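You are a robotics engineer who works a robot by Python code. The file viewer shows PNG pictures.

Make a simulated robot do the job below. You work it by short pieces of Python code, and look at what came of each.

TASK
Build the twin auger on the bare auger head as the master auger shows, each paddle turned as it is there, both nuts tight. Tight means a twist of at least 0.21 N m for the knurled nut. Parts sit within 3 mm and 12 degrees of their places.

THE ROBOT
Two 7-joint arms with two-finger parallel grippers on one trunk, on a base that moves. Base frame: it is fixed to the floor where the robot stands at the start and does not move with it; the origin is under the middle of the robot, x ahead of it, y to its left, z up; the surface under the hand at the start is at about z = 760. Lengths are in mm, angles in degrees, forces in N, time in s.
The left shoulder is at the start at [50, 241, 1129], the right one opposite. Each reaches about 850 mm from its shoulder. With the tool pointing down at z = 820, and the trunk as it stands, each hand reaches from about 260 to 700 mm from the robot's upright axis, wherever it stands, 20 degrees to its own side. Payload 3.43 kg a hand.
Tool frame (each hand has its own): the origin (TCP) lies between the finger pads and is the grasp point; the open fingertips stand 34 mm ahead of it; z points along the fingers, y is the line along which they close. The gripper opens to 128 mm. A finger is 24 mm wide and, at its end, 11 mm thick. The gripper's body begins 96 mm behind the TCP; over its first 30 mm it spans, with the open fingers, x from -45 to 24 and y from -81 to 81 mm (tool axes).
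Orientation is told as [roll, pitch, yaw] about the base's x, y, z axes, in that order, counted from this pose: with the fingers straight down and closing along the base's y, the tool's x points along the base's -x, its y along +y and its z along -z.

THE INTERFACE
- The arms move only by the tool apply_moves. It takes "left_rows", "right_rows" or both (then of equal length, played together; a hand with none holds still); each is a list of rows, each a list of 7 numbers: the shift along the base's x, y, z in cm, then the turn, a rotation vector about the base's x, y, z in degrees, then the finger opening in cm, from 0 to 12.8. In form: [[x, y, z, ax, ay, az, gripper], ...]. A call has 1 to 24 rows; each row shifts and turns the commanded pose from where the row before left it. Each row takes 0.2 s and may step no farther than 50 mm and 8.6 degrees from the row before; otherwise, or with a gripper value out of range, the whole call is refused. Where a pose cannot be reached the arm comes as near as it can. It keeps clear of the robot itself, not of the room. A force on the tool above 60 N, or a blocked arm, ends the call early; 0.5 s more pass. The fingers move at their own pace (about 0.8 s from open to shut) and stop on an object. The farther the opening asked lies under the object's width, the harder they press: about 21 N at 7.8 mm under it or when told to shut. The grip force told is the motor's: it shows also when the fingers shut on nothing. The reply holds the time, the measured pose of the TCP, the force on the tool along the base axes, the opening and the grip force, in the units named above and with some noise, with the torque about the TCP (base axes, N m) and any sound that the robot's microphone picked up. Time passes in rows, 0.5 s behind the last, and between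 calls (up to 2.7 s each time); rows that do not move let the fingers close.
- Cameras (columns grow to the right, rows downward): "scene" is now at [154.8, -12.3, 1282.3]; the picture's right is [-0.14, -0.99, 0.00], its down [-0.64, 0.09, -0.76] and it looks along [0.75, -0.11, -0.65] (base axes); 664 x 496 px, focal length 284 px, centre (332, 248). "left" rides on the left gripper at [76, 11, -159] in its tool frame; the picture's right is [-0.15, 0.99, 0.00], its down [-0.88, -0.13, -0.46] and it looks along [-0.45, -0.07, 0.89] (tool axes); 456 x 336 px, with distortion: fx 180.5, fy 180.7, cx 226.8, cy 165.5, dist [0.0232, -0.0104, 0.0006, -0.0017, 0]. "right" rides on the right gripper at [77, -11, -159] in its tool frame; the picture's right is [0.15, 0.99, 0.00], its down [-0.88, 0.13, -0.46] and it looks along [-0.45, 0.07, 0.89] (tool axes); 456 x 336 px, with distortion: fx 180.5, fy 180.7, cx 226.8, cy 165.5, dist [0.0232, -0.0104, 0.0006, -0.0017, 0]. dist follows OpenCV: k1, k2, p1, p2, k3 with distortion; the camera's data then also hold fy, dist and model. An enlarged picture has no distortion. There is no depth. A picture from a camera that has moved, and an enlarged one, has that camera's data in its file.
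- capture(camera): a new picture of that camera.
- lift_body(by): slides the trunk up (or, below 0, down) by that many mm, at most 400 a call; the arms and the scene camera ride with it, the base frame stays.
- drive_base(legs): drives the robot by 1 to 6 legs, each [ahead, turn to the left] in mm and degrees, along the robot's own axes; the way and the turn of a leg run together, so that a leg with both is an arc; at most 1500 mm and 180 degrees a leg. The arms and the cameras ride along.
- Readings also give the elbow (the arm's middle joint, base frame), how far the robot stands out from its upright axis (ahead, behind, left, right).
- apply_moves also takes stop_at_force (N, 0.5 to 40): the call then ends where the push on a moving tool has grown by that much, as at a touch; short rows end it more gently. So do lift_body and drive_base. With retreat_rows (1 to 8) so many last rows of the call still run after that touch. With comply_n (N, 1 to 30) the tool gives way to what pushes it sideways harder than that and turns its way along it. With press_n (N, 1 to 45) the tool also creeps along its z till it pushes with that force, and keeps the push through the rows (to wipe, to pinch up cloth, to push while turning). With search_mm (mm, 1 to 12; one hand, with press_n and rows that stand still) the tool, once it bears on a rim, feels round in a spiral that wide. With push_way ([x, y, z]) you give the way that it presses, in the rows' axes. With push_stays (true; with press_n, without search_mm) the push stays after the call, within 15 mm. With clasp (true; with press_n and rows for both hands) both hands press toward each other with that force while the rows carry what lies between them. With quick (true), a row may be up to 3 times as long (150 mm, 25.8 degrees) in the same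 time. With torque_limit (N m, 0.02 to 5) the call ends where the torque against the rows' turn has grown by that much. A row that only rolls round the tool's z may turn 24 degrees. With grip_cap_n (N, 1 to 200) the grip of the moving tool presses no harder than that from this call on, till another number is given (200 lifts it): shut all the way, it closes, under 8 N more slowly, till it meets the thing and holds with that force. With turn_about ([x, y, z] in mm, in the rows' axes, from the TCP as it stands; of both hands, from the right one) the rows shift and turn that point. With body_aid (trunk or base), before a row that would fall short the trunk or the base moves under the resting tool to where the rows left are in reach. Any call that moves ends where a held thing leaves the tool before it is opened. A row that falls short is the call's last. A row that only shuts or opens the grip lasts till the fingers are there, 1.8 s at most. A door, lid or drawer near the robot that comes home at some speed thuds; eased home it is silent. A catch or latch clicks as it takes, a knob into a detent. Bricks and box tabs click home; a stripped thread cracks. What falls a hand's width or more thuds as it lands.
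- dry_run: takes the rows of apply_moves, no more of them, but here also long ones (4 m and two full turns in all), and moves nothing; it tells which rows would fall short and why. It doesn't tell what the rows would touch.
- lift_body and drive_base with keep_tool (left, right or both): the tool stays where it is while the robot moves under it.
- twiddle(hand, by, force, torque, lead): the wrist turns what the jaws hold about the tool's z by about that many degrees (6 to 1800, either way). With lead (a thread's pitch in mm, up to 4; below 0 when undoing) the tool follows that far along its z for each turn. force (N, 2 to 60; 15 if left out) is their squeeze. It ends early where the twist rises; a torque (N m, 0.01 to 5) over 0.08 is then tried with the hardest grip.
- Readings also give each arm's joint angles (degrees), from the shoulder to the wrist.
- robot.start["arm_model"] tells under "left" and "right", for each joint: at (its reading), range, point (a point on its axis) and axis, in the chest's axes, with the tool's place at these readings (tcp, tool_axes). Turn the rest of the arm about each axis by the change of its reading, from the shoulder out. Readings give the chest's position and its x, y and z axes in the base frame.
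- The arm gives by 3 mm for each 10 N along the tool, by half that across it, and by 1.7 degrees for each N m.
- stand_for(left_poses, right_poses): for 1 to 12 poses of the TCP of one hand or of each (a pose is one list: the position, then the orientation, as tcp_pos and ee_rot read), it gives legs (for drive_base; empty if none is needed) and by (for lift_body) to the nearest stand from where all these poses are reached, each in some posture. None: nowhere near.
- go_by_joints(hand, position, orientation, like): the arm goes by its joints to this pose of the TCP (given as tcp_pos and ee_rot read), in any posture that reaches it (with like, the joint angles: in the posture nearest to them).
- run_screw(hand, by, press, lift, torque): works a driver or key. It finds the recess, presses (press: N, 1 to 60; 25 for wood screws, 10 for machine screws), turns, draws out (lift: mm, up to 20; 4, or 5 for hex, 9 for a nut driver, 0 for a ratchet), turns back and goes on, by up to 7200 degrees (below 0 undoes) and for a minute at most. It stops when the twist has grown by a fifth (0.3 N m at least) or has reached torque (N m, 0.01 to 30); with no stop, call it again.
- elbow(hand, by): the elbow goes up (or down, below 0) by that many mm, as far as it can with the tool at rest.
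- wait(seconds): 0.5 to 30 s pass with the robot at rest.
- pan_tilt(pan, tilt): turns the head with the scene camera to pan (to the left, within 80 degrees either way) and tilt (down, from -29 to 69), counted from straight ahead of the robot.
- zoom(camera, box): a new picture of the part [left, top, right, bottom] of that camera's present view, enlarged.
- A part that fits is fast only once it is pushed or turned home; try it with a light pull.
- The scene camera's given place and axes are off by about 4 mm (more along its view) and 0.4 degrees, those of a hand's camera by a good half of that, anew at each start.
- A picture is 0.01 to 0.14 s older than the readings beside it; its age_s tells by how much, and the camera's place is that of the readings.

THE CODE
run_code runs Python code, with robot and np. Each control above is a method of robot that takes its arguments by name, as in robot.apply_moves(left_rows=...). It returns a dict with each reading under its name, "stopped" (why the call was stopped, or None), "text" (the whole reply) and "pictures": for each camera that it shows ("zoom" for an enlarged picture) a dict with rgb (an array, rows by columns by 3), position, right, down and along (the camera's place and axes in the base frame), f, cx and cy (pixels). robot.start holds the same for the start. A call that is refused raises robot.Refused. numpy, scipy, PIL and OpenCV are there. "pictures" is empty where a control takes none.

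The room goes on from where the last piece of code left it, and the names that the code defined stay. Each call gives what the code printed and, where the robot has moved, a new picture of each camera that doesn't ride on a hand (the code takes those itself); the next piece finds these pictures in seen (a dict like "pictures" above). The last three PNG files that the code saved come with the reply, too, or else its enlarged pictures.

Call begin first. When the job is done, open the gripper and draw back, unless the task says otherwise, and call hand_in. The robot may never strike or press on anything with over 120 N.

Request:
begin()

```text
The code runs in /workdir/runs/start0.
t: 0.0
left_tcp_pos: [276.6, 127.9, 1207.1]
left_ee_rot: [0.0, 0.0, 0.0]
left_contact_force: [0.0, 1.1, -0.3]
left_wrist_torque: [0.0, -0.01, -0.02]
left_finger_gap: 128.2
left_gripper_force: 0.0
left_joint angles: [128.4, 32.7, -70.5, 104.8, -43.8, 115.2, -91.0]
left_elbow: [259.9, 393.6, 1299.9]
right_tcp_pos: [333.2, -167.0, 1196.1]
right_ee_rot: [0.1, 0.1, -0.1]
right_contact_force: [0.3, 0.1, -0.5]
right_wrist_torque: [-0.03, -0.04, 0.0]
right_finger_gap: 127.8
right_gripper_force: 0.0
right_joint angles: [129.1, 38.4, -79.8, 100.3, 129.8, -115.2, 74.2]
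right_elbow: [244.4, -418.2, 1291.7]
trunk travel left (down, up): [-300.0, 101.0]
robot x, y, heading: [1.6, -1.0, 0.0]
stands out: [379.0, 280.0, 459.0, 483.0]
chest position: [-0.6, 0.7, 1128.3]
chest axes: [[1.0, 0.0, 0.0], [0.0, 1.0, 0.0], [0.0, 0.0, 1.0]]
head pan, tilt: [-8.2, 40.4]
at 0 s; pictures: scene
```

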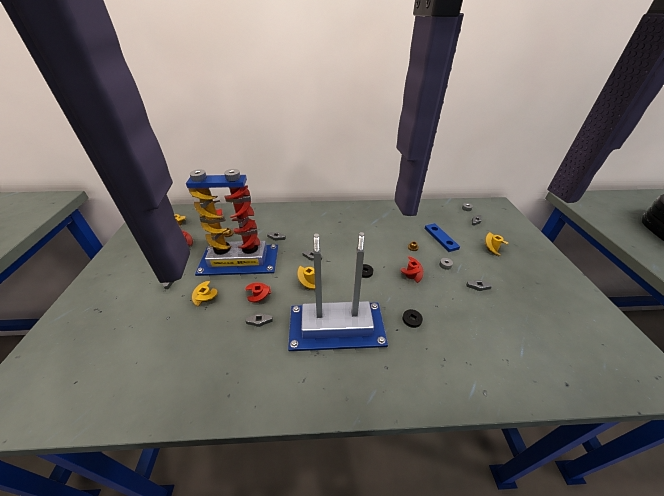

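```python
print(robot.start.keys())
print(robot.start['arm_model'])
p=robot.start['pictures']['scene']
print({k:v for k,v in p.items() if k!='rgb'})
from PIL import Image
def save(pic,name):
    Image.fromarray(pic['rgb']).save(name)
r=robot.zoom(camera='scene',box=[170,160,300,290]); save(r['pictures']['zoom'],'a.png'); print(r['text']); print({k:(v if k!='rgb' else v.shape) for k,v in r['pictures']['zoom'].items()})
r=robot.zoom(camera='scene',box=[150,190,350,360]); save(r['pictures']['zoom'],'b.png')
r=robot.zoom(camera='scene',box=[330,190,530,360]); save(r['pictures']['zoom'],'c.png')
```

```text
dict_keys(['stopped', 'text', 't', 'left_tcp_pos', 'left_ee_rot', 'left_contact_force', 'left_wrist_torque', 'left_finger_gap', 'left_gripper_force', 'left_joint angles', 'left_elbow', 'right_tcp_pos', 'right_ee_rot', 'right_contact_force', 'right_wrist_torque', 'right_finger_gap', 'right_gripper_force', 'right_joint angles', 'right_elbow', 'trunk travel left (down, up)', 'robot x, y, heading', 'stands out', 'chest position', 'chest axes', 'head pan, tilt', 'pictures', 'arm_model'])
{'left': {'at': [128.41, 32.74, -70.47, 104.8, -43.77, 115.16, -91.05], 'range': [[-66.0, 170.0], [-23.0, 147.0], [-147.0, 147.0], [2.0, 144.0], [-164.0, 164.0], [-115.0, 115.0], [-172.0, 172.0]], 'point': [[50.0, 176.8, 0.0], [50.0, 241.2, 0.0], [111.3, 291.4, 48.6], [258.2, 392.9, 173.6], [273.5, 312.5, 227.5], [277.0, 128.0, 314.4], [277.0, 127.9, 259.4]], 'axis': [[0.0, -1.0, 0.0], [-0.6212, 0.0, 0.7836], [-0.6591, -0.5408, -0.5226], [0.7272, -0.2812, -0.6262], [-0.017, 0.9046, -0.4259], [0.9998, 0.0186, -0.0005], [0.0005, 0.0008, 1.0]], 'slides': [False, False, False, False, False, False, False], 'tcp': [276.9, 127.8, 78.4], 'tool_axes': [[-1.0, -0.0003, 0.0005], [-0.0003, 1.0, -0.0008],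 [-0.0005, -0.0008, -1.0]]}, 'right': {'at': [129.09, 38.42, -79.79, 100.3, 129.83, -115.17, 74.15], 'range': [[-66.0, 170.0], [-23.0, 147.0], [-147.0, 147.0], [2.0, 144.0], [-164.0, 164.0], [-115.0, 115.0], [-172.0, 172.0]], 'point': [[50.0, -176.7, 0.0], [50.0, -241.1, 0.0], [106.6, -298.9, 45.9], [245.8, -418.4, 163.6], [282.9, -344.4, 216.1], [333.6, -167.0, 303.1], [333.6, -166.9, 248.1]], 'axis': [[0.0, -1.0, 0.0], [0.6305, 0.0, -0.7762], [0.6081, -0.6215, 0.4939], [-0.706, -0.1388, 0.6945], [0.2485, 0.8697, 0.4264], [0.9615, -0.2749, 0.0002], [0.0006, 0.0012, -1.0]], 'slides': [False, False, False, False, False, False, False], 'tcp': [333.7, -166.7, 67.1], 'tool_axes': [[-1.0, 0.0019, -0.0006], [0.0019, 1.0, 0.0012], [0.0006, 0.0012, -1.0]]}}
{'position': array([ 154.8,  -12.3, 1282.3]), 'right': array([-0.1428, -0.9898,  0.    ]), 'down': array([-0.6419,  0.0926, -0.7611]), 'along': array([ 0.7533, -0.1087, -0.6486]), 'f': 284.3, 'cx': 332.0, 'cy': 248.0, 'age_s': 0.029}
3.81 times; it has an f, cx and cy of its own
{'position': array([ 154.8,  -12.3, 1282.3]), 'right': array([-0.1428, -0.9898,  0.    ]), 'down': array([-0.6419,  0.0926, -0.7611]), 'along': array([ 0.7533, -0.1087, -0.6486]), 'f': 1084.6, 'cx': 702.1, 'cy': 335.8, 'age_s': 0.029, 'rgb': (496, 664, 3)}
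at 0 s; pictures: a.png, b.png, c.png
```

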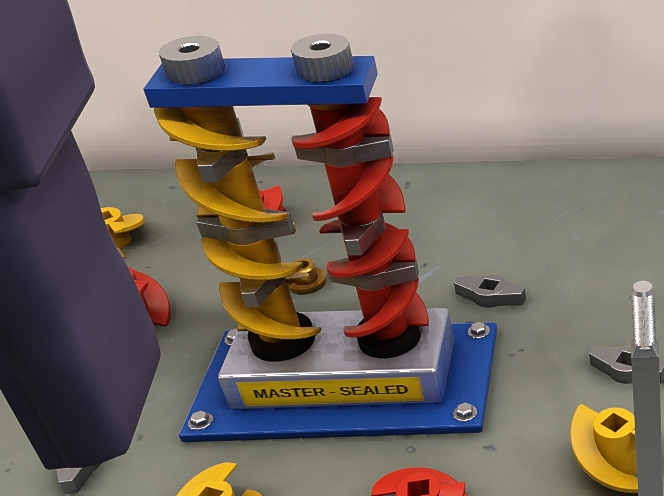

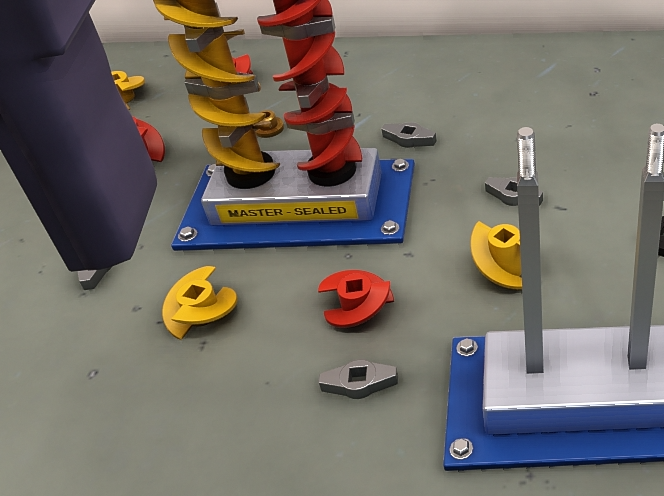

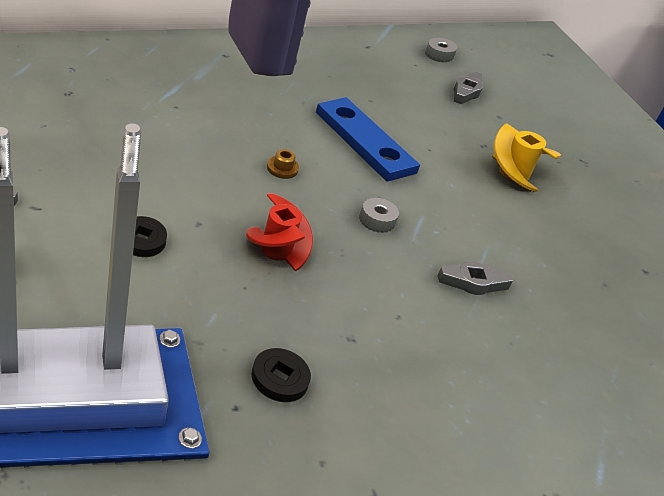

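```python
import cv2, time, pickle
from scipy.spatial.transform import Rotation as Rot
np.set_printoptions(precision=2,suppress=True,linewidth=160)
R0=np.diag([-1.,1,-1])
def rpy2R(e): return Rot.from_euler('xyz',e,degrees=True).as_matrix()@R0
def R2rpy(R): return Rot.from_matrix(R@R0).as_euler('xyz',degrees=True)
S={'last':robot.start}
def upd(r):
    if 'left_tcp_pos' in r: S['last']=r
    return r
def pose(h):
    r=S['last']; return np.array(r[h+'_tcp_pos'],float), rpy2R(r[h+'_ee_rot'])
def brief(r,h=None):
    for k in ([h] if h else ['left','right']):
        print(k,'t',r['t'],'pos',r[k+'_tcp_pos'],'rot',r[k+'_ee_rot'],'F',r[k+'_contact_force'],'T',r[k+'_wrist_torque'],'gap',r[k+'_finger_gap'],'gf',r[k+'_gripper_force'],'stop',r['stopped'])
r=robot.dry_run(left_rows=[[5,22,0,0,0,0,12.8]],right_rows=[[0,-22,0,0,0,0,12.8]])
print(r['text'])
r=upd(robot.apply_moves(left_rows=[[5/8,22/8,0,0,0,0,12.8]]*8,right_rows=[[0,-22/8,0,0,0,0,12.8]]*8))
print(r['text']); print(r['pictures'].keys())
for c in ['left','right']:
    r=robot.capture(camera=c); print(r['text']); print({k:v for k,v in r['pictures'][c].items() if k!='rgb'}); save(r['pictures'][c],c+'.png')
```

```text
every row is in reach
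t: 2.2
left_tcp_pos: [325.4, 348.9, 1207.5]
left_ee_rot: [-0.1, 0.1, 0.0]
left_contact_force: [0.2, -0.6, 0.0]
left_wrist_torque: [0.03, -0.01, 0.02]
left_finger_gap: 128.2
left_gripper_force: 0.1
left_joint angles: [166.2, 57.4, -127.2, 97.4, -49.3, 115.9, -143.5]
left_elbow: [105.1, 492.0, 1301.0]
right_tcp_pos: [334.4, -386.8, 1195.0]
right_ee_rot: [0.1, 0.1, -0.1]
right_contact_force: [-0.5, 0.1, 0.0]
right_wrist_torque: [0.01, 0.0, 0.02]
right_finger_gap: 127.8
right_gripper_force: 0.1
right_joint angles: [168.9, 59.9, -133.8, 95.2, 126.4, -115.6, 29.3]
right_elbow: [95.9, -501.4, 1291.0]
left joints allow a turn about the tool's z of: [20.0, -310.0]
right joints allow a turn about the tool's z of: [0.0, 0.0]
trunk travel left (down, up): [-300.0, 101.0]
robot x, y, heading: [1.6, -1.0, 0.0]
stands out: [382.0, 280.0, 565.0, 572.0]
chest position: [-0.7, 0.7, 1128.0]
chest axes: [[1.0, 0.0, 0.0002], [0.0, 1.0, 0.0], [-0.0002, 0.0, 1.0]]
head pan, tilt: [-8.2, 40.4]
dict_keys([])
taken
{'position': array([ 248.3,  358.8, 1367.8]), 'right': array([ 0.15,  0.99, -0.  ]), 'down': array([ 0.88, -0.13,  0.46]), 'along': array([ 0.45, -0.07, -0.89]), 'f': 180.5, 'cx': 226.8, 'cy': 165.5, 'fy': 180.7, 'dist': array([ 0.02, -0.01,  0.  , -0.  ,  0.  ]), 'model': 'radial', 'age_s': 0.051}
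taken
{'position': array([ 258.7, -397.6, 1352.5]), 'right': array([-0.15,  0.99,  0.  ]), 'down': array([0.88, 0.13, 0.46]), 'along': array([ 0.45,  0.07, -0.89]), 'f': 180.5, 'cx': 226.8, 'cy': 165.5, 'fy': 180.7, 'dist': array([ 0.02, -0.01,  0.  , -0.  ,  0.  ]), 'model': 'radial', 'age_s': 0.024}
at 2 s; pictures: scene, left.png, right.png
```

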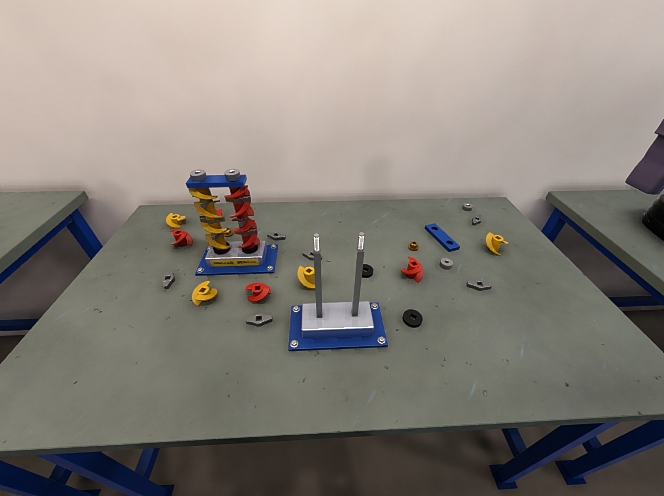

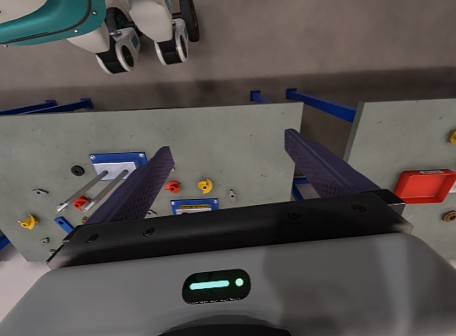

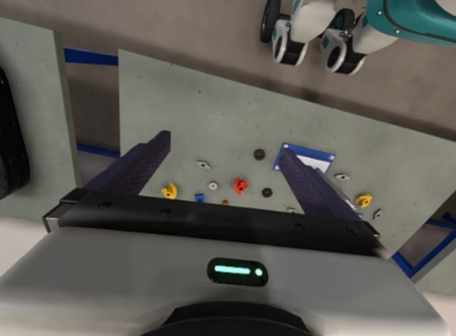

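```python
def ray(p,u,v):
    if 'dist' in p and p.get('dist') is not None:
        K=np.array([[p['f'],0,p['cx']],[0,p.get('fy',p['f']),p['cy']],[0,0,1]])
        x,y=cv2.undistortPoints(np.array([[[u,v]]],float),K,np.array(p['dist'],float))[0,0]
    else:
        x=(u-p['cx'])/p['f']; y=(v-p['cy'])/p['f']
    d=p['along']+x*p['right']+y*p['down']
    return np.array(p['position'],float), d/np.linalg.norm(d)
def hit(p,u,v,z):
    o,d=ray(p,u,v); return o+d*(z-o[2])/d[2]
def proj(p,X):
    X=np.atleast_2d(X)-p['position']
    x=X@p['right']; y=X@p['down']; z=X@p['along']
    x=x/z;y=y/z
    if p.get('dist') is not None:
        k1,k2,p1,p2,k3=p['dist']; r2=x*x+y*y; s=1+k1*r2+k2*r2*r2
        x,y=x*s+2*p1*x*y+p2*(r2+2*x*x), y*s+p1*(r2+2*y*y)+2*p2*x*y
    return np.stack([p['cx']+p['f']*x,p['cy']+p.get('fy',p['f'])*y],-1)
def tri(*obs):
    A=np.zeros((3,3));b=np.zeros(3);rs=[]
    for p,u,v in obs:
        o,d=ray(p,u,v); M=np.eye(3)-np.outer(d,d); A+=M;b+=M@o; rs.append((o,M))
    X=np.linalg.solve(A,b)
    return X,[round(float(np.linalg.norm(M@(X-o))),1) for o,M in rs]
p=seen['scene']
pts={'Y1':(175,220),'R1':(181,239),'P1':(169,281),'Y2':(204,293),'R2':(257,292),'P2':(259,320),'P3':(276,236),'P4':(308,256),'Y3':(308,277),'K1':(366,271),'K2':(412,318),'R3':(412,268),'B1':(413,246),'N1':(446,263),'bridge':(442,237),'N2':(467,207),'P5':(476,221),'Y4':(496,243),'P6':(479,286),'plateFL':(289,350),'plateFR':(387,346),'mFL':(195,275),'mFR':(275,273),'edgeL':(0,452),'edgeR':(663,418),'farL':(139,206),'farR':(503,198)}
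for k,v in pts.items(): print(k,hit(p,*v,765))
Z={}
def zoom(cam,box,name=None):
    r=robot.zoom(camera=cam,box=[float(b) for b in box]); z=r['pictures']['zoom']
    if name: save(z,name+'.png'); Z[name]=z
    return z
zoom('scene',[170,165,280,225],'a');zoom('scene',[180,205,290,280],'b');zoom('scene',[270,220,410,360],'c')
```

```text
Y1 [962.14 374.33 765.  ]
R1 [858.33 330.65 765.  ]
P1 [688.63 317.23 765.  ]
Y2 [636.27 224.14 765.  ]
R2 [621.5  100.22 765.  ]
P2 [540.43  91.52 765.  ]
P3 [833.11  56.8  765.  ]
P4 [731.61 -29.7  765.  ]
Y3 [653.18 -23.48 765.  ]
K1 [ 653.09 -172.2   765.  ]
K2 [ 498.13 -237.72  765.  ]
R3 [ 646.75 -292.7   765.  ]
B1 [ 731.34 -326.94  765.  ]
N1 [ 651.96 -388.25  765.  ]
bridge [ 758.58 -425.97  765.  ]
N2 [ 901.55 -580.55  765.  ]
P5 [ 820.55 -567.6   765.  ]
Y4 [ 710.18 -566.95  765.  ]
P6 [ 563.93 -431.41  765.  ]
plateFL [460.35  29.35 765.  ]
plateFR [ 441.12 -164.59  765.  ]
mFL [700.87 258.23 765.  ]
mFR [679.16  58.45 765.  ]
edgeL [353.66 469.75 765.  ]
edgeR [ 249.98 -577.15  765.  ]
farL [1066.56  517.9   765.  ]
farR [ 938.74 -736.    765.  ]
at 2 s; pictures: a.png, b.png, c.png
```

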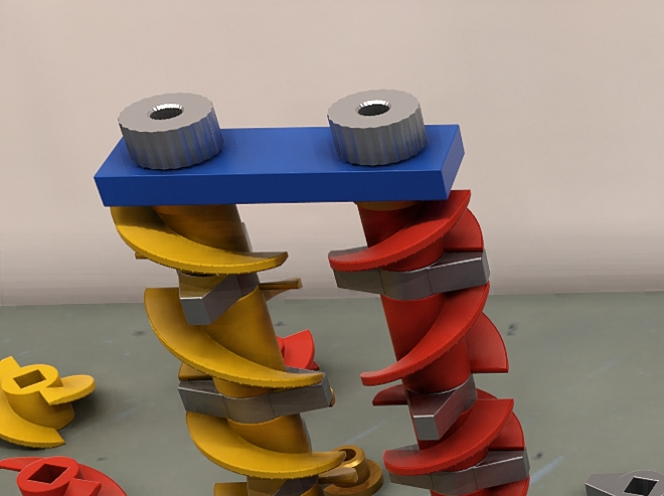

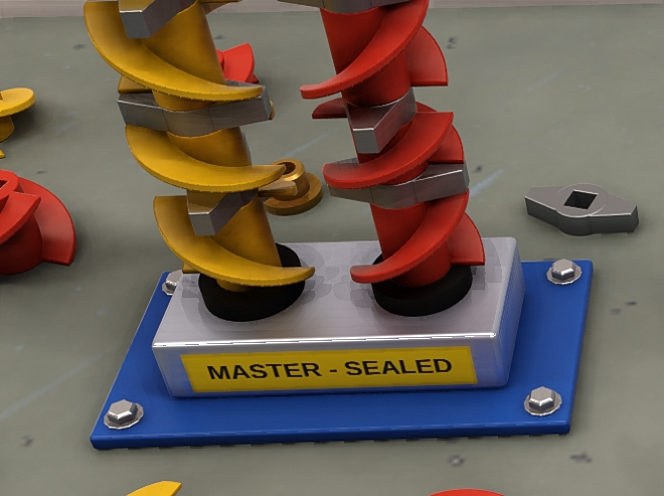

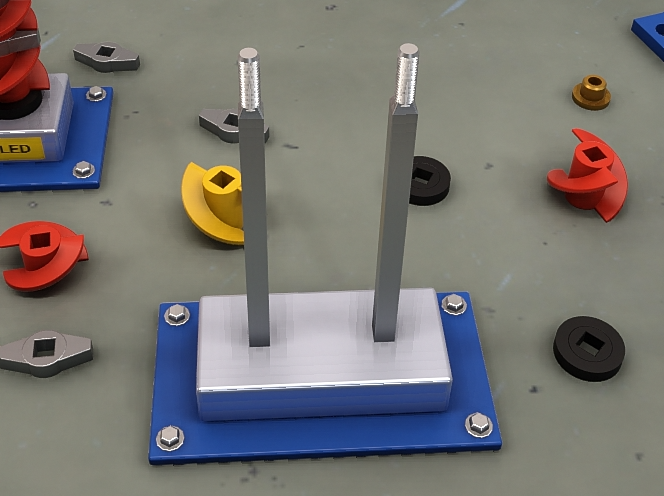

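```python
P0=seen['scene']
Z['hi_master']=zoom('scene',[170,160,300,290])
Z['hi_head']=zoom('scene',[280,225,400,355])
r=upd(robot.lift_body(by=-270)); print(r['text'])
r=upd(robot.pan_tilt(pan=10,tilt=15)); 
p=robot.capture(camera='scene')['pictures']['scene']
print(p['position'])
uv=proj(p,[[740,160,760],[740,160,1000]]); print(uv)
c=uv.mean(0)
zoom('scene',[c[0]-70,c[1]-70,c[0]+70,c[1]+70],'a')
```

```text
t: 6.1
left_tcp_pos: [325.4, 347.6, 938.8]
left_ee_rot: [0.0, 0.0, 0.0]
left_contact_force: [-0.1, -0.2, -0.1]
left_wrist_torque: [0.03, -0.04, 0.01]
left_finger_gap: 128.2
left_gripper_force: 0.0
left_joint angles: [167.1, 57.2, -128.6, 97.9, -49.1, 115.0, -143.8]
left_elbow: [100.7, 492.8, 1034.5]
right_tcp_pos: [335.6, -386.6, 926.8]
right_ee_rot: [0.1, 0.0, -0.1]
right_contact_force: [-0.2, -0.7, 0.0]
right_wrist_torque: [0.02, -0.03, 0.01]
right_finger_gap: 127.8
right_gripper_force: 0.1
right_joint angles: [169.5, 59.8, -134.8, 95.5, 126.6, -115.0, 29.2]
right_elbow: [95.3, -503.1, 1024.0]
trunk travel left (down, up): [-30.0, 371.0]
robot x, y, heading: [1.6, -1.0, 0.0]
stands out: [382.0, 280.0, 565.0, 572.0]
chest position: [0.2, 0.3, 860.0]
chest axes: [[1.0, 0.0, -0.0001], [0.0, 1.0, 0.0], [0.0001, 0.0, 1.0]]
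head pan, tilt: [-8.2, 40.4]
[ 163.2   16.3 1055.2]
[[313.53 306.09]
 [311.58 199.91]]
at 7 s; pictures: scene, a.png
```

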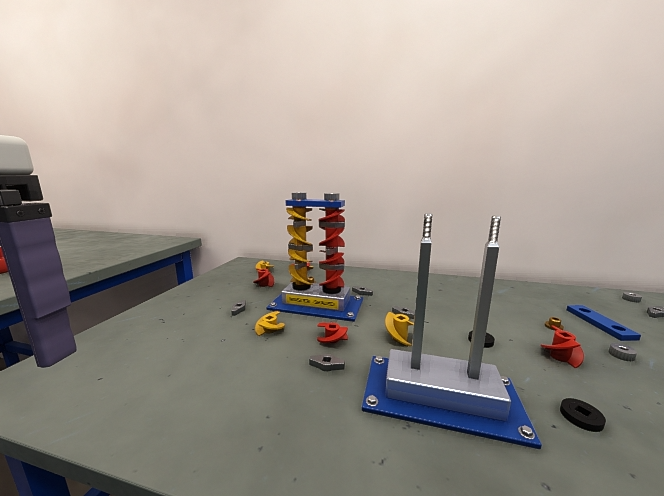

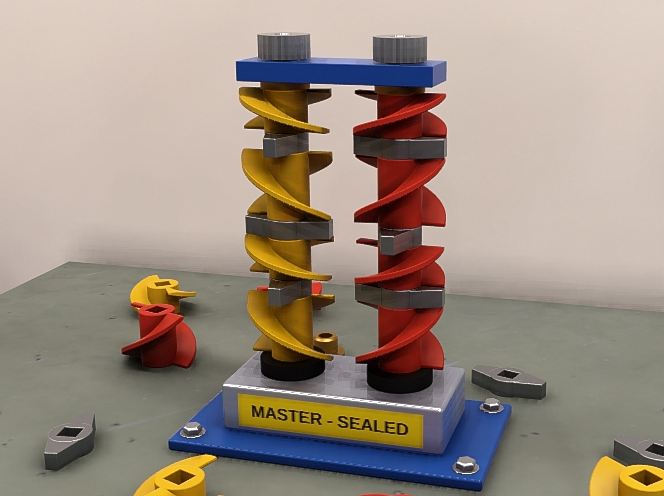

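```python
P1=p
Z['lo_m1']=zoom('scene',[275,185,355,255],'a')
Z['lo_m2']=zoom('scene',[275,240,355,310],'b')
Z['lo_h1']=zoom('scene',[405,195,515,275],'c')
```

```text
at 7 s; pictures: a.png, b.png, c.png
```

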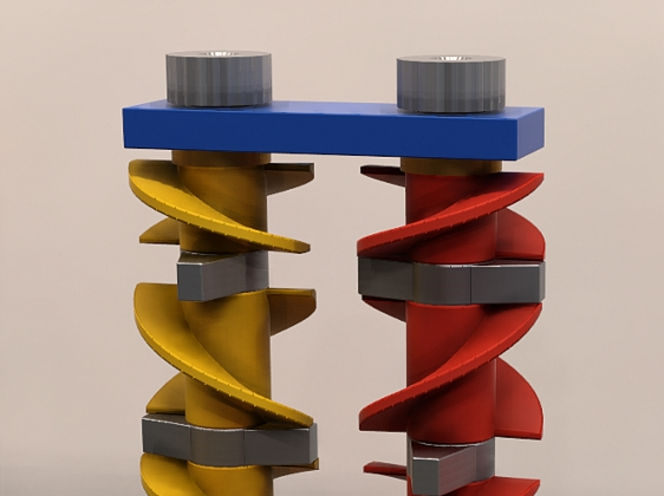

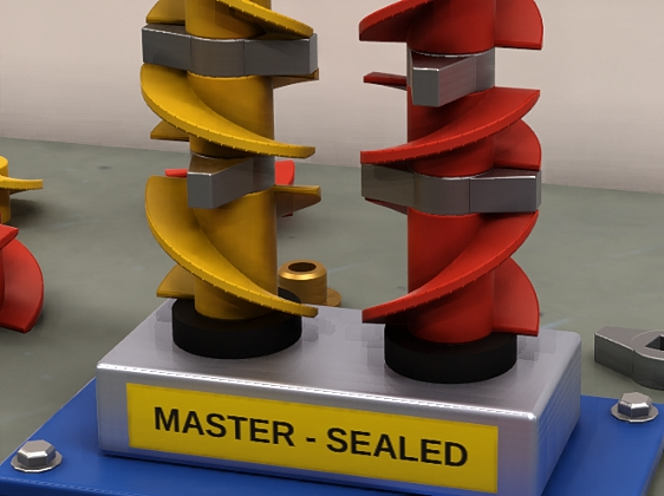

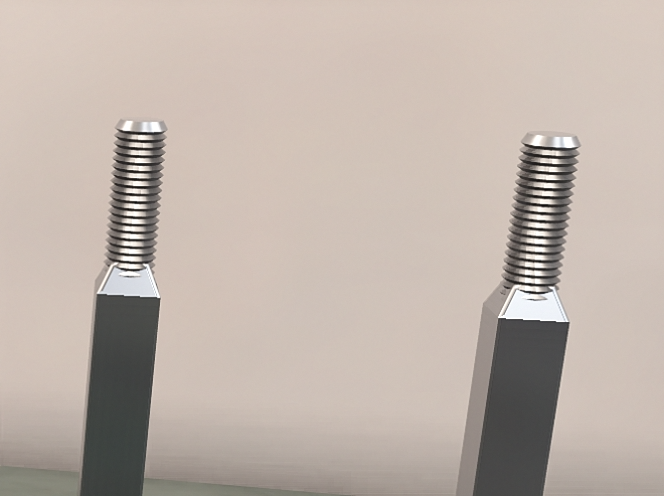

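```python
save(Z['hi_head'],'a.png'); save(Z['hi_master'],'b.png')
Z['lo_h2']=zoom('scene',[355,330,555,460],'c')
```

```text
at 7 s; pictures: a.png, b.png, c.png
```

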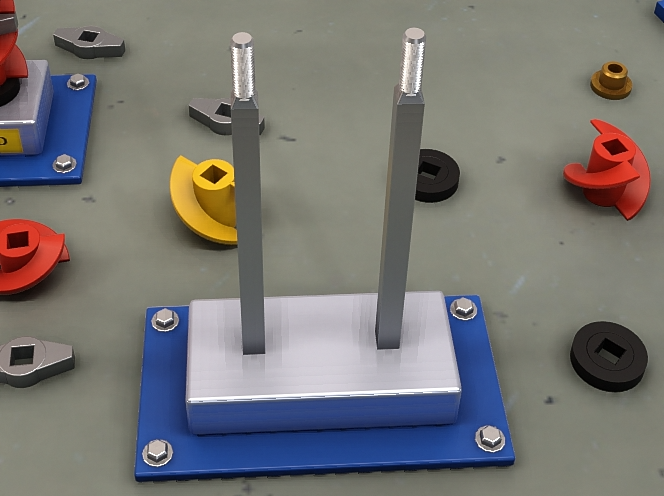

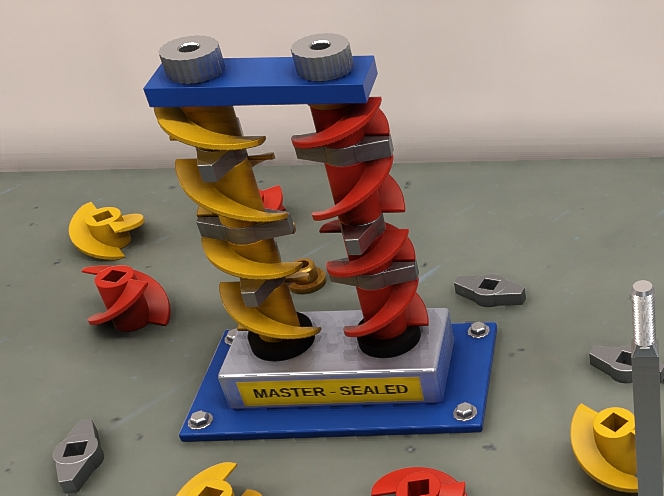

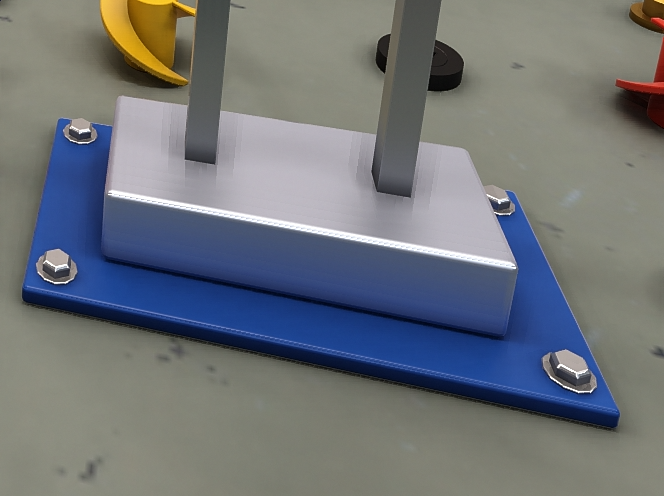

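```python
H=Z['hi_head'];L1=Z['lo_h1'];L2=Z['lo_h2']
for n,a,b,L in [('tipL',(241.5,37),(141,121),L1),('tipR',(414,33),(552,134),L1),('sqLl',(232,109),(94,294),L1),('sqLr',(258,109),(160,298),L1),('sqRl',(398,104),(499,318),L1),('sqRr',(425,104),(568,322),L1),
   ('footLl',(243,354),(185,160),L2),('footLr',(265,354),(215,164),L2),('footRl',(378,349),(378,192),L2),('footRr',(399,348),(411,197),L2),('boltFL',(157,450),(56,258),L2),('boltFR',(490,435),(568,361),L2),('boltBL',(164,316),(79,125),L2),('plateFLb',(136,481),(23,302),L2),('plateFRb',(514,465),(617,428),L2)]:
    print(n,tri((H,*a),(L,*b)))
H=Z['hi_master'];L1=Z['lo_m1'];L2=Z['lo_m2']
for n,a,b,L in [('nutL',(189,47),(219,54),L1),('nutR',(320,45),(452,58),L1),('brFLtop',(144,89),(122,108),L1),('brFRtop',(369,86),(517,119),L1),('brFLbot',(150,107),(124,148),L1),('brFRbot',(367,103),(517,160),L1),('bolt',(199,417),(35,449),L2)]:
    print(n,tri((H,*a),(L,*b)))
```

```text
tipL (array([ 508.66,  -37.94, 1008.1 ]), [0.4, 0.4])
tipR (array([ 500.7 , -108.73, 1008.54]), [0.5, 0.5])
sqLl (array([502.46, -31.52, 974.76]), [0.9, 0.9])
sqLr (array([500.39, -43.02, 975.06]), [0.4, 0.4])
sqRl (array([ 495.36, -102.62,  974.94]), [0.7, 0.7])
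sqRr (array([ 493.63, -113.92,  975.1 ]), [0.9, 0.9])
footLl (array([501.25, -31.06, 802.48]), [0.1, 0.1])
footLr (array([498.29, -42.34, 804.34]), [0.1, 0.1])
footRl (array([ 493.65, -101.97,  803.4 ]), [0.3, 0.3])
footRr (array([ 492.23, -113.11,  803.98]), [0.1, 0.1])
boltFL (array([465.07,  17.92, 780.15]), [0.1, 0.1])
boltFR (array([ 450.24, -153.4 ,  778.83]), [0.7, 0.7])
boltBL (array([552.64,  10.5 , 776.55]), [0.1, 0.1])
plateFLb (array([458.63,  29.94, 764.13]), [0.3, 0.3])
plateFRb (array([ 438.66, -164.65,  766.35]), [0.5, 0.5])
nutL (array([ 751.93,  189.63, 1013.68]), [0.3, 0.3])
nutR (array([ 743.52,  117.76, 1013.96]), [0.2, 0.2])
brFLtop (array([734.27, 214.23, 998.98]), [0.4, 0.4])
brFRtop (array([720.18,  93.7 , 999.06]), [1.9, 1.9])
brFLbot (array([736.05, 214.99, 987.1 ]), [0.2, 0.2])
brFRbot (array([722.55,  95.58, 987.6 ]), [0.3, 0.3])
bolt (array([710.9 , 245.18, 773.6 ]), [0.1, 0.1])
at 7 s; pictures: none, as the robot has not moved
```

```python
r=upd(robot.lift_body(by=270)); brief(r)
r=upd(robot.pan_tilt(pan=0,tilt=69))
def cap(cam,name=None):
    p=robot.capture(camera=cam)['pictures'][cam]
    if name: save(p,name+'.png'); Z[name]=p
    return p
cap('left','a')
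zoom('left',[0,0,240,130],'b')
for pos in [(962,374,810),(900,-580,810),(950,170,810)]:
    kw={('left_poses' if pos[1]>0 else 'right_poses'):[[*pos,0,0,0]]}
    print(pos,robot.stand_for(**kw)['text'])
    kw={('left_poses' if pos[1]>0 else 'right_poses'):[[*pos,0,-30,0]]}
    print(pos,robot.stand_for(**kw)['text'])
```

```text
left t 11.2 pos [327.4, 346.5, 1206.9] rot [-0.1, 0.0, 0.0] F [-0.7, -0.6, -0.3] T [-0.02, 0.01, -0.01] gap 128.2 gf 0.0 stop None
right t 11.2 pos [334.8, -385.0, 1195.5] rot [0.1, 0.1, -0.1] F [-0.2, 0.5, 0.0] T [0.04, 0.01, 0.01] gap 127.8 gf 0.1 stop None
(962, 374, 810) legs: None
by: None
(962, 374, 810) legs: [[0.0, 63.4], [335.4, 0.0], [0.0, -153.4]]
by: -200.0
(900, -580, 810) legs: None
by: None
(900, -580, 810) legs: [[0.0, -78.7], [382.4, 0.0], [0.0, 138.7]]
by: -200.0
(950, 170, 810) legs: [[0.0, 45.0], [212.1, 0.0], [0.0, -135.0]]
by: -200.0
(950, 170, 810) legs: [[0.0, 26.6], [167.7, 0.0], [0.0, -116.6]]
by: -200.0
at 13 s; pictures: scene, a.png, b.png
```

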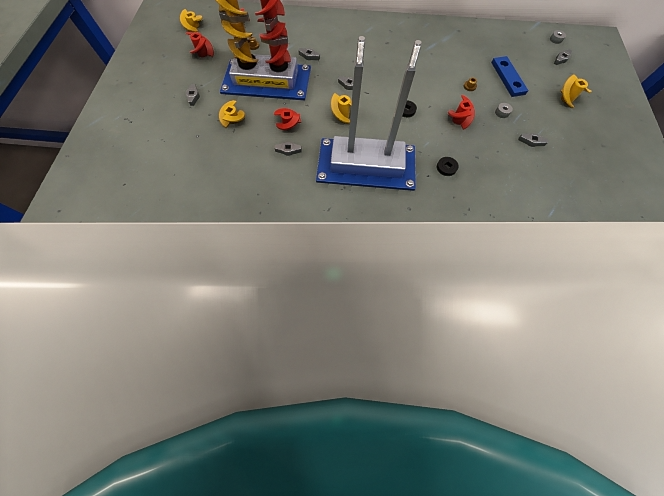

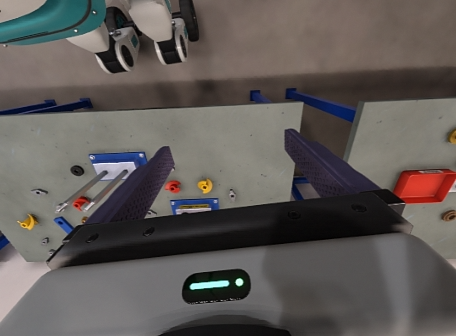

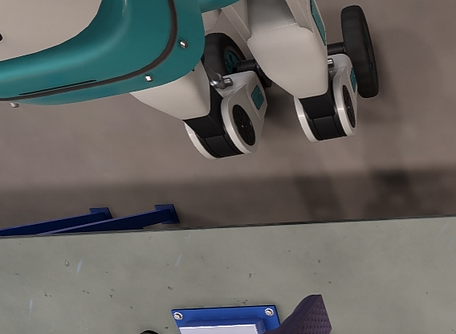

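```python
G={'left':12.8,'right':12.8}
def mkrows(p0,Ra,p1,Rb,g,step=35,astep=7,n=None):
    d=np.array(p1,float)-p0; rv=Rot.from_matrix(Rb@Ra.T).as_rotvec(degrees=True)
    if n is None: n=int(max(1,np.ceil(np.linalg.norm(d)/step),np.ceil(np.linalg.norm(rv)/astep)))
    return [[*map(float,d/10/n),*map(float,rv/n),float(g)] for _ in range(n)]
def toR(o,h):
    if o is None: return pose(h)[1]
    o=np.array(o,float)
    return o if o.shape==(3,3) else rpy2R(o)
def dry(h,p,o=None):
    p0,Ra=pose(h)
    rows=mkrows(p0,Ra,p,toR(o,h),G[h]); 
    if len(rows)>24: rows=mkrows(p0,Ra,p,toR(o,h),G[h],n=24)
    return robot.dry_run(**{h+'_rows':rows})['text']
def move(h,p=None,o=None,g=None,step=35,astep=7,check=True,v=True,**kw):
    p0,Ra=pose(h)
    if p is None: p=p0
    Rb=toR(o,h)
    if check:
        t=dry(h,p,Rb)
        if not t.startswith('every row is in reach'): raise RuntimeError(t)
    if g is not None: G[h]=g
    rows=mkrows(p0,Ra,p,Rb,G[h],step,astep)
    for i in range(0,len(rows),24):
        r=upd(robot.apply_moves(**{h+'_rows':rows[i:i+24]},**kw))
        if r['stopped']: break
    if v: brief(r,h)
    return r
print(dry('left',[150,560,1000],[-45,0,0]))
for i in range(4):
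    r=upd(robot.wait(seconds=0.5)); print(r['left_tcp_pos'],r['left_ee_rot'],r['left_contact_force'],r['robot x, y, heading'],r['chest position'])
```

```text
left hand would fall short: row 1, 2, 3, 4, 5, 6, 7, 8, 9, 10 (row 1: joint 1, 6 at its end (1 is at the shoulder); short by 15.0 mm and 2.0 degrees; another posture of the arm reaches the last pose; with body_aid the robot looks for a place from which the rows are in reach)
[327.3, 346.5, 1207.4] [0.0, 0.0, 0.0] [-0.3, -0.4, 0.3] [1.6, -1.0, 0.0] [0.1, 0.2, 1126.9]
[326.3, 347.1, 1207.2] [0.0, 0.0, 0.0] [0.3, 0.1, 0.4] [1.6, -1.0, 0.0] [0.1, 0.2, 1126.9]
[326.3, 347.1, 1207.2] [0.0, 0.0, 0.0] [0.7, 0.4, -0.3] [1.6, -1.0, 0.0] [0.1, 0.2, 1126.9]
[326.3, 347.1, 1207.2] [0.0, 0.0, 0.0] [-0.4, 0.1, 0.2] [1.6, -1.0, 0.0] [0.1, 0.2, 1126.9]
at 15 s; pictures: scene
```

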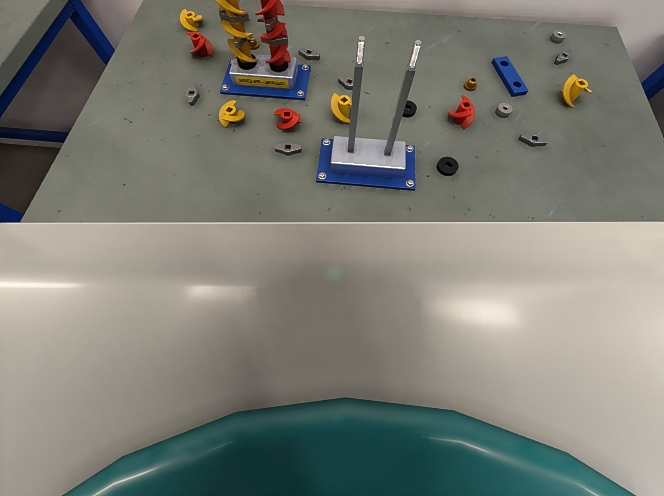

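```python
from scipy.optimize import least_squares
AM=robot.start['arm_model']
def fk(h,q,allp=False):
    m=AM[h]; Rr=np.eye(3); t=np.zeros(3); P=[]
    for i in range(7):
        a=np.array(m['axis'][i]); a=a/np.linalg.norm(a); pt=np.array(m['point'][i])
        P.append(Rr@pt+t)
        Ri=Rot.from_rotvec(a*np.radians(q[i]-m['at'][i])).as_matrix()
        t=t+Rr@(pt-Ri@pt); Rr=Rr@Ri
    p=Rr@np.array(m['tcp'])+t; Rt=Rr@np.array(m['tool_axes']).T
    return (p,Rt,np.array(P)) if allp else (p,Rt)
def chest():
    r=S['last']; return np.array(r['chest position']),np.array(r['chest axes']).T
for h in ['left','right']:
    c,C=chest(); p,Rt,P=fk(h,S['last'][h+'_joint angles'],True); print(c+C@p,R2rpy(C@Rt),S['last'][h+'_tcp_pos']); print(P)
    print(np.linalg.norm(P[3]-P[1]),np.linalg.norm(P[5]-P[3]),np.linalg.norm(p-P[5]))
def ik(h,p,Rb,cz=None,n=12,q0=None,ch=None,seed=0):
    c,C=chest() if ch is None else ch
    if cz is not None: c=c.copy(); c[2]=cz
    pl=C.T@(np.array(p,float)-c); Rl=C.T@Rb
    rg=np.array(AM[h]['range']); mid=rg.mean(1); half=(rg[:,1]-rg[:,0])/2
    def f(q):
        a,b=fk(h,q)
        return np.r_[a-pl,Rot.from_matrix(b@Rl.T).as_rotvec(degrees=True)*3,1.0*((q-mid)/half)**3]
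    rs=np.random.RandomState(seed); out=[]
    for i in range(n):
        s=mid+half*rs.uniform(-.8,.8,7) if (q0 is None or i>0) else np.clip(q0,rg[:,0]+.1,rg[:,1]-.1)
        o=least_squares(f,s,bounds=(rg[:,0],rg[:,1]),max_nfev=60)
        e=np.linalg.norm(o.fun[:6])
        if e<1.5 and not any(np.abs(o.x-x[1]).max()<8 for x in out):
            out.append((round(float(np.min(np.minimum(o.x-rg[:,0],rg[:,1]-o.x))),1),o.x.round(0),(c+C@fk(h,o.x,True)[2][3]).round(0)))
    return sorted(out,key=lambda x:-x[0])
t0=time.time()
for h,p,o in [('left',[508,-38,1030],[0,0,0]),('left',[508,-38,830],[0,-30,0]),('right',[500,-108,1030],[0,0,0]),('left',[200,560,950],[-45,0,0])]:
    print(h,p,o)
    for s in ik(h,p,rpy2R(o)): print('  ',s)
print(time.time()-t0)
```

```text
[ 326.59  347.55 1206.47] [0.02 0.   0.02] [326.3, 347.1, 1207.2]
[[ 50.   176.8    0.  ]
 [ 50.   241.2    0.  ]
 [ 61.32 318.84  49.83]
 [102.8  491.66 176.01]
 [177.28 455.93 228.73]
 [326.44 347.22 315.57]
 [326.5  347.23 260.57]]
310.6391991139136 300.5829184175432 236.00011294550578
[ 335.54 -386.02 1194.62] [ 0.09 -0.06 -0.08] [334.8, -386.9, 1196.2]
[[  50.   -176.7     0.  ]
 [  50.   -241.1     0.  ]
 [  58.53 -321.16   46.57]
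 [  94.31 -500.77  164.77]
 [ 173.59 -475.46  216.57]
 [ 335.21 -386.62  303.72]
 [ 335.27 -386.48  248.72]]
310.70842453131564 300.6177491831296 236.00020965385846
left [508, -38, 1030] [0, 0, 0]
   (20.5, array([ 112.,   -2., -100.,   57.,  -66.,   93., -121.]), array([ 337.,  208., 1240.]))
   (16.9, array([107.,  -2., -91.,  57., 105., -98.,  60.]), array([ 345.,  210., 1218.]))
left [508, -38, 830] [0, -30, 0]
   (29.7, array([ 81.,   7., -97.,  93.,  50., -82.,  91.]), array([ 356.,  258., 1077.]))
   (29.7, array([  81.,    7.,  -97.,   93., -129.,   82.,  -88.]), array([ 356.,  258., 1077.]))
   (27.7, array([  91.,    5., -107.,   93., -122.,   74.,  -83.]), array([ 361.,  247., 1124.]))
   (23.5, array([ 68.,   7., -83.,  93.,  39., -92.,  82.]), array([ 339.,  257., 1014.]))
   (20.2, array([ 106.,   -3., -124.,   93.,   71.,  -58.,  105.]), array([ 350.,  210., 1200.]))
   (17.2, array([ 57.,   4., -71.,  93.,  27., -98.,  72.]), array([315., 244., 964.]))
   (12.0, array([  43.,   -4.,  -54.,   93.,    8., -103.,   56.]), array([267., 205., 908.]))
right [500, -108, 1030] [0, 0, 0]
   (23.3, array([ 115.,   23., -103.,   81.,  -67.,   92., -124.]), array([ 316., -345., 1249.]))
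   (21.5, array([ 114.,   24., -100.,   81.,  111.,  -94.,   56.]), array([ 319., -347., 1240.]))
left [200, 560, 950] [-45, 0, 0]
   (20.6, array([  9., 119., -61.,  75., -13.,  94., 124.]), array([  38.,  520., 1263.]))
   (13.5, array([134.,  43., 111.,  75.,  34., 101.,  86.]), array([ 209.,  467., 1269.]))
   (11.3, array([  55.,  111.,  -75.,   75.,  142., -104.,  -37.]), array([ -24.,  538., 1184.]))
   (8.6, array([ 124.,   41.,  108.,   75., -138., -106., -100.]), array([ 238.,  458., 1246.]))
   (6.4, array([ -34.,  133.,  -65.,   75., -158.,  -97.,  -85.]), array([ 167.,  481., 1286.]))
2.339379072189331
at 15 s; pictures: none, as the robot has not moved
```

```python
def gbj(h,p,o,like=None):
    if np.array(o).shape==(3,3): o=R2rpy(o)
    kw={} if like is None else {'like':[float(x) for x in like]}
    r=upd(robot.go_by_joints(hand=h,position=[float(x) for x in p],orientation=[float(x) for x in o],**kw)); brief(r,h); print(r[h+'_joint angles'],r[h+'_elbow']); return r
for s in ik('left',[260,520,1000],rpy2R([-45,0,0])): print(s)
r=gbj('left',[260,520,1000],[-45,0,0])
r=upd(robot.pan_tilt(pan=0,tilt=40))
cap('left','a'); zoom('left',[100,0,380,200],'b')
```

```text
(21.1, array([  2., 125., -47.,  80.,  -8.,  94., 133.]), array([  58.,  503., 1294.]))
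(10.9, array([137.,  32., 114.,  80.,  36., 104.,  94.]), array([ 228.,  422., 1306.]))
(10.6, array([  50.,  108.,  -58.,   80.,  143., -104.,  -21.]), array([  -3.,  542., 1185.]))
(6.8, array([ 130.,   30.,  110.,   80., -138., -108.,  -91.]), array([ 253.,  412., 1289.]))
(1.8, array([ -24.,  139.,  -56.,   80., -162.,  -96.,  -70.]), array([ 152.,  456., 1327.]))
left t 20.9 pos [260.9, 519.3, 999.3] rot [-44.8, 0.0, 0.1] F [-0.4, -0.1, 0.3] T [0.0, -0.03, 0.0] gap 128.2 gf 0.1 stop None
[-1.8, 126.9, -47.9, 79.7, -4.5, 93.3, 130.2] [68.4, 498.3, 1302.9]
at 22 s; pictures: scene, a.png, b.png
```

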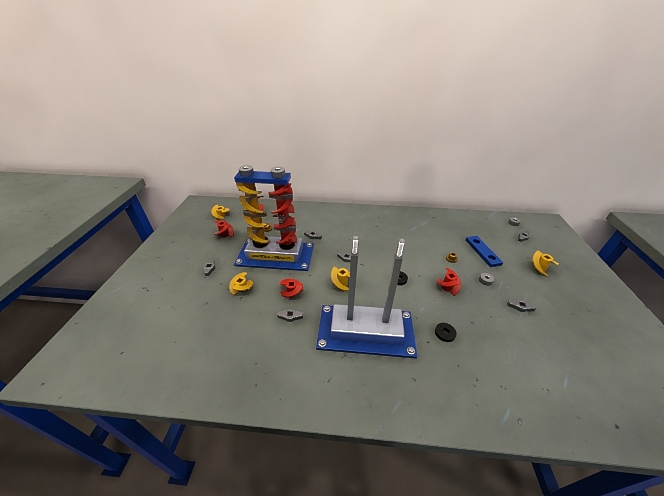

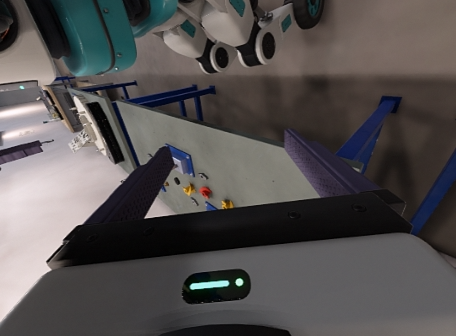

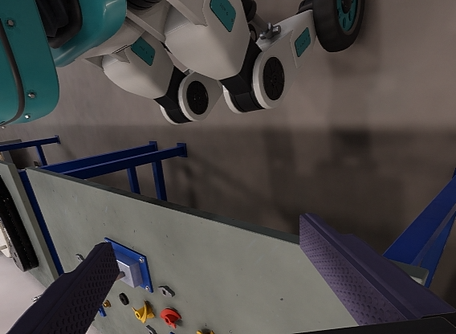

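```python
Z['s0']=Z['a']
for tgt,o in [([230,500,1000],[-55,0,-25]),([230,520,900],[-70,0,-25])]:
    print(dry('left',tgt,o))
move('left',[230,500,1000],[-55,0,-25]); Z['s1']=cap('left')
z=zoom('left',[40,0,400,220]); Z['s1z']=z
def draw(p,lines=(),pts=(),name=None,sc=1,col=(0,255,0)):
    im=p['rgb'].copy()
    if sc!=1: im=cv2.resize(im,None,fx=sc,fy=sc,interpolation=cv2.INTER_CUBIC)
    for L in lines:
        c=col
        if isinstance(L,tuple): L,c=L
        uv=(proj(p,L))*sc-0.5
        cv2.polylines(im,[np.round(uv*16).astype(np.int32)],False,c,1,cv2.LINE_AA,4)
    for X in pts:
        uv=proj(p,X)[0]*sc-0.5; cv2.drawMarker(im,tuple(int(round(x)) for x in uv),col,cv2.MARKER_CROSS,9,1)
    if name: Image.fromarray(im).save(name+'.png')
    return im
Ls=[]
for x in [0,100,200,300]:
    Ls.append((np.array([[x,100,zz] for zz in np.linspace(0,1200,25)]),(0,255,0)))
for zz in [200,400,600,760,900,1000]:
    Ls.append((np.array([[x,100,zz] for x in np.linspace(0,300,7)]),(255,0,0) if zz==760 else (0,255,255)))
draw(z,Ls,name='a',sc=2);
```

```text
every row is in reach
left hand would fall short: row 6 (row 6: joint 6 at its end (1 is at the shoulder); short by 15.0 mm and 6.0 degrees; no clear posture reaches the last pose from here; it does with the base 100.0 mm ahead and 0.0 to the left; it does with the tool turned by [11.0, -1.0, -10.0] degrees about the base axes; with body_aid the robot looks for a place from which the rows are in reach)
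left t 23.4 pos [230.6, 501.1, 1002.0] rot [-54.9, 0.1, -25.1] F [0.1, 0.3, 0.3] T [0.02, 0.01, -0.03] gap 128.2 gf 0.1 stop None
at 23 s; pictures: scene, a.png
```

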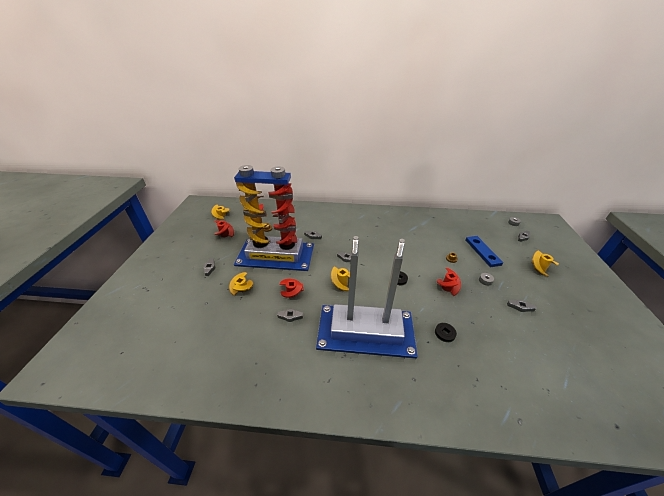

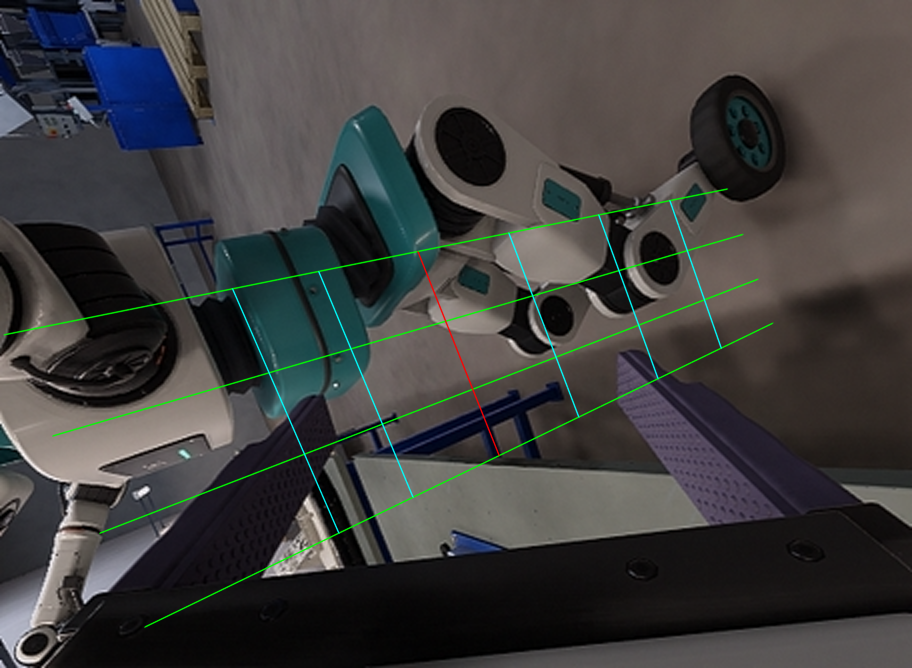

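```python
for h,p in [('left',[420,250,1080]),('right',[400,-330,1080])]:
    for s in ik(h,p,rpy2R([0,0,0]),n=16): print(h,s)
move('left',[280,480,1080],[-35,0,0])
```

```text
left (14.3, array([ 126.,   50., -103.,  102.,  -64.,  101., -128.]), array([ 224.,  468., 1252.]))
left (14.0, array([ 126.,   50., -102.,  102.,  116., -101.,   52.]), array([ 225.,  469., 1250.]))
right (8.3, array([ 128.,   63., -103.,  104.,  112., -107.,   42.]), array([ 176., -508., 1223.]))
right (8.2, array([ 128.,   63., -102.,  104.,  -68.,  107., -138.]), array([ 177., -508., 1222.]))
left t 24.8 pos [278.8, 478.7, 1078.6] rot [-34.9, -0.1, 0.1] F [-0.7, -0.3, 0.5] T [-0.02, 0.0, 0.04] gap 128.2 gf 0.2 stop None
at 25 s; pictures: scene
```

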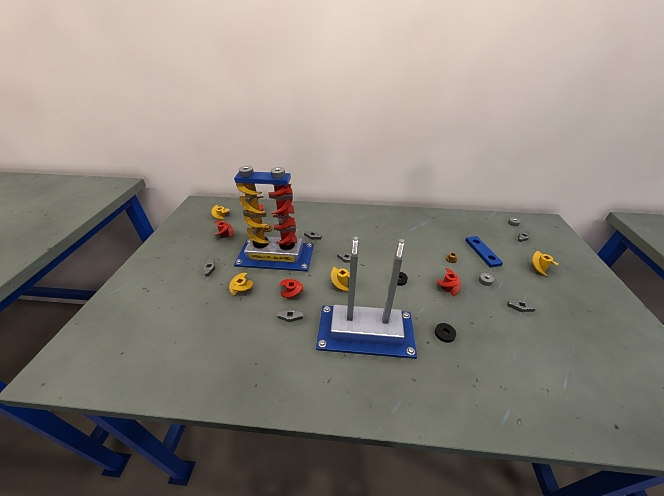

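```python
r=gbj('left',[430,280,1090],[0,0,0],like=[126,50,-102,102,116,-101,52])
print(dry('right',[430,-370,1090],[0,0,0]))
r=gbj('right',[430,-370,1090],[0,0,0],like=[128,63,-103,104,112,-107,42])
r=upd(robot.drive_base(legs=[[0,-18.9],[80,0],[0,12.7]])); print(r['text'])
```

```text
left t 30.0 pos [429.2, 279.4, 1091.1] rot [-0.2, -0.3, -0.1] F [-0.1, -0.7, -0.1] T [-0.02, 0.02, 0.0] gap 128.2 gf 0.1 stop None
[126.4, 53.0, -101.9, 98.5, 114.1, -103.7, 46.1] [217.2, 475.1, 1244.1]
every row is in reach
right t 31.6 pos [431.4, -369.9, 1089.6] rot [0.0, -0.2, -0.3] F [-0.2, 0.1, -0.1] T [-0.02, -0.01, -0.02] gap 127.8 gf 0.1 stop None
[137.5, 60.2, -117.2, 93.5, 113.0, -103.6, 30.7] [169.8, -499.2, 1245.8]
t: 34.9
left_tcp_pos: [532.3, 208.3, 1090.3]
left_ee_rot: [0.0, -0.2, -6.1]
left_contact_force: [0.9, 0.0, -0.2]
left_wrist_torque: [-0.04, 0.0, -0.03]
left_finger_gap: 128.2
left_gripper_force: 0.0
left_joint angles: [127.5, 52.7, -103.4, 98.3, 114.6, -103.2, 45.8]
left_elbow: [336.5, 423.4, 1245.7]
right_tcp_pos: [464.2, -438.8, 1091.1]
right_ee_rot: [0.0, -0.2, -6.1]
right_contact_force: [-1.3, 0.3, 0.5]
right_wrist_torque: [-0.04, 0.0, 0.01]
right_finger_gap: 127.8
right_gripper_force: 0.0
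right_joint angles: [137.6, 60.4, -117.1, 93.7, 113.0, -103.7, 30.8]
right_elbow: [192.1, -543.6, 1243.2]
trunk travel left (down, up): [-300.0, 101.0]
robot x, y, heading: [76.7, -22.8, -6.0]
stands out: [477.0, 280.0, 544.0, 570.0]
chest position: [75.7, -24.5, 1126.5]
chest axes: [[0.9944, -0.1061, -0.0001], [0.1061, 0.9944, -0.0002], [0.0001, 0.0002, 1.0]]
head pan, tilt: [-0.1, 40.1]
at 35 s; pictures: scene
```

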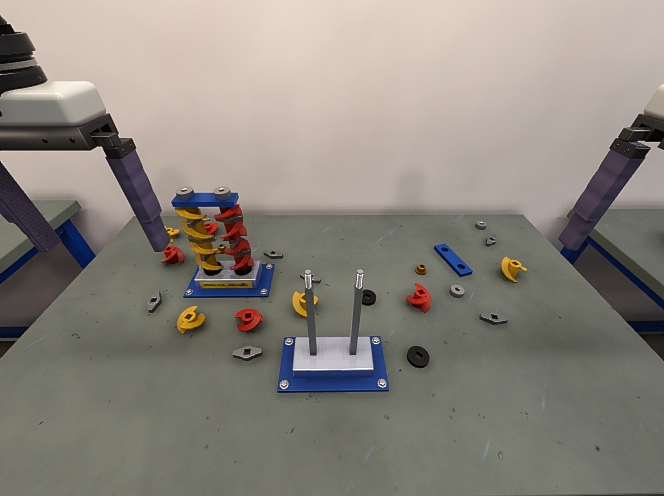

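```python
def zat(cam,X,half,name=None):
    p=cap(cam); u,v=proj(p,X)[0]; h,w=p['rgb'].shape[:2]
    hx=half; hy=half*h/w
    u=np.clip(u,hx,w-hx); v=np.clip(v,hy,h-hy)
    return zoom(cam,[u-hx,v-hy,u+hx,v+hy],name)
move('left',[600,210,900],[0,0,-6])
Z['y2_0']=zat('left',[625,220,775],38,'a')
Z['f0']=cap('left','b')
move('left',[590,110,900],[0,0,-6])
Z['r2_0']=zat('left',[610,99,775],38,'c')
```

```text
left t 36.5 pos [598.5, 209.3, 898.6] rot [-0.1, 0.1, -6.1] F [0.9, -0.1, 0.6] T [0.01, -0.05, 0.02] gap 128.2 gf 0.0 stop None
left t 37.5 pos [590.8, 109.6, 900.6] rot [0.0, -0.1, -6.0] F [0.5, -0.6, -0.7] T [0.0, -0.03, 0.02] gap 128.2 gf 0.1 stop None
at 37 s; pictures: scene, a.png, b.png, c.png
```

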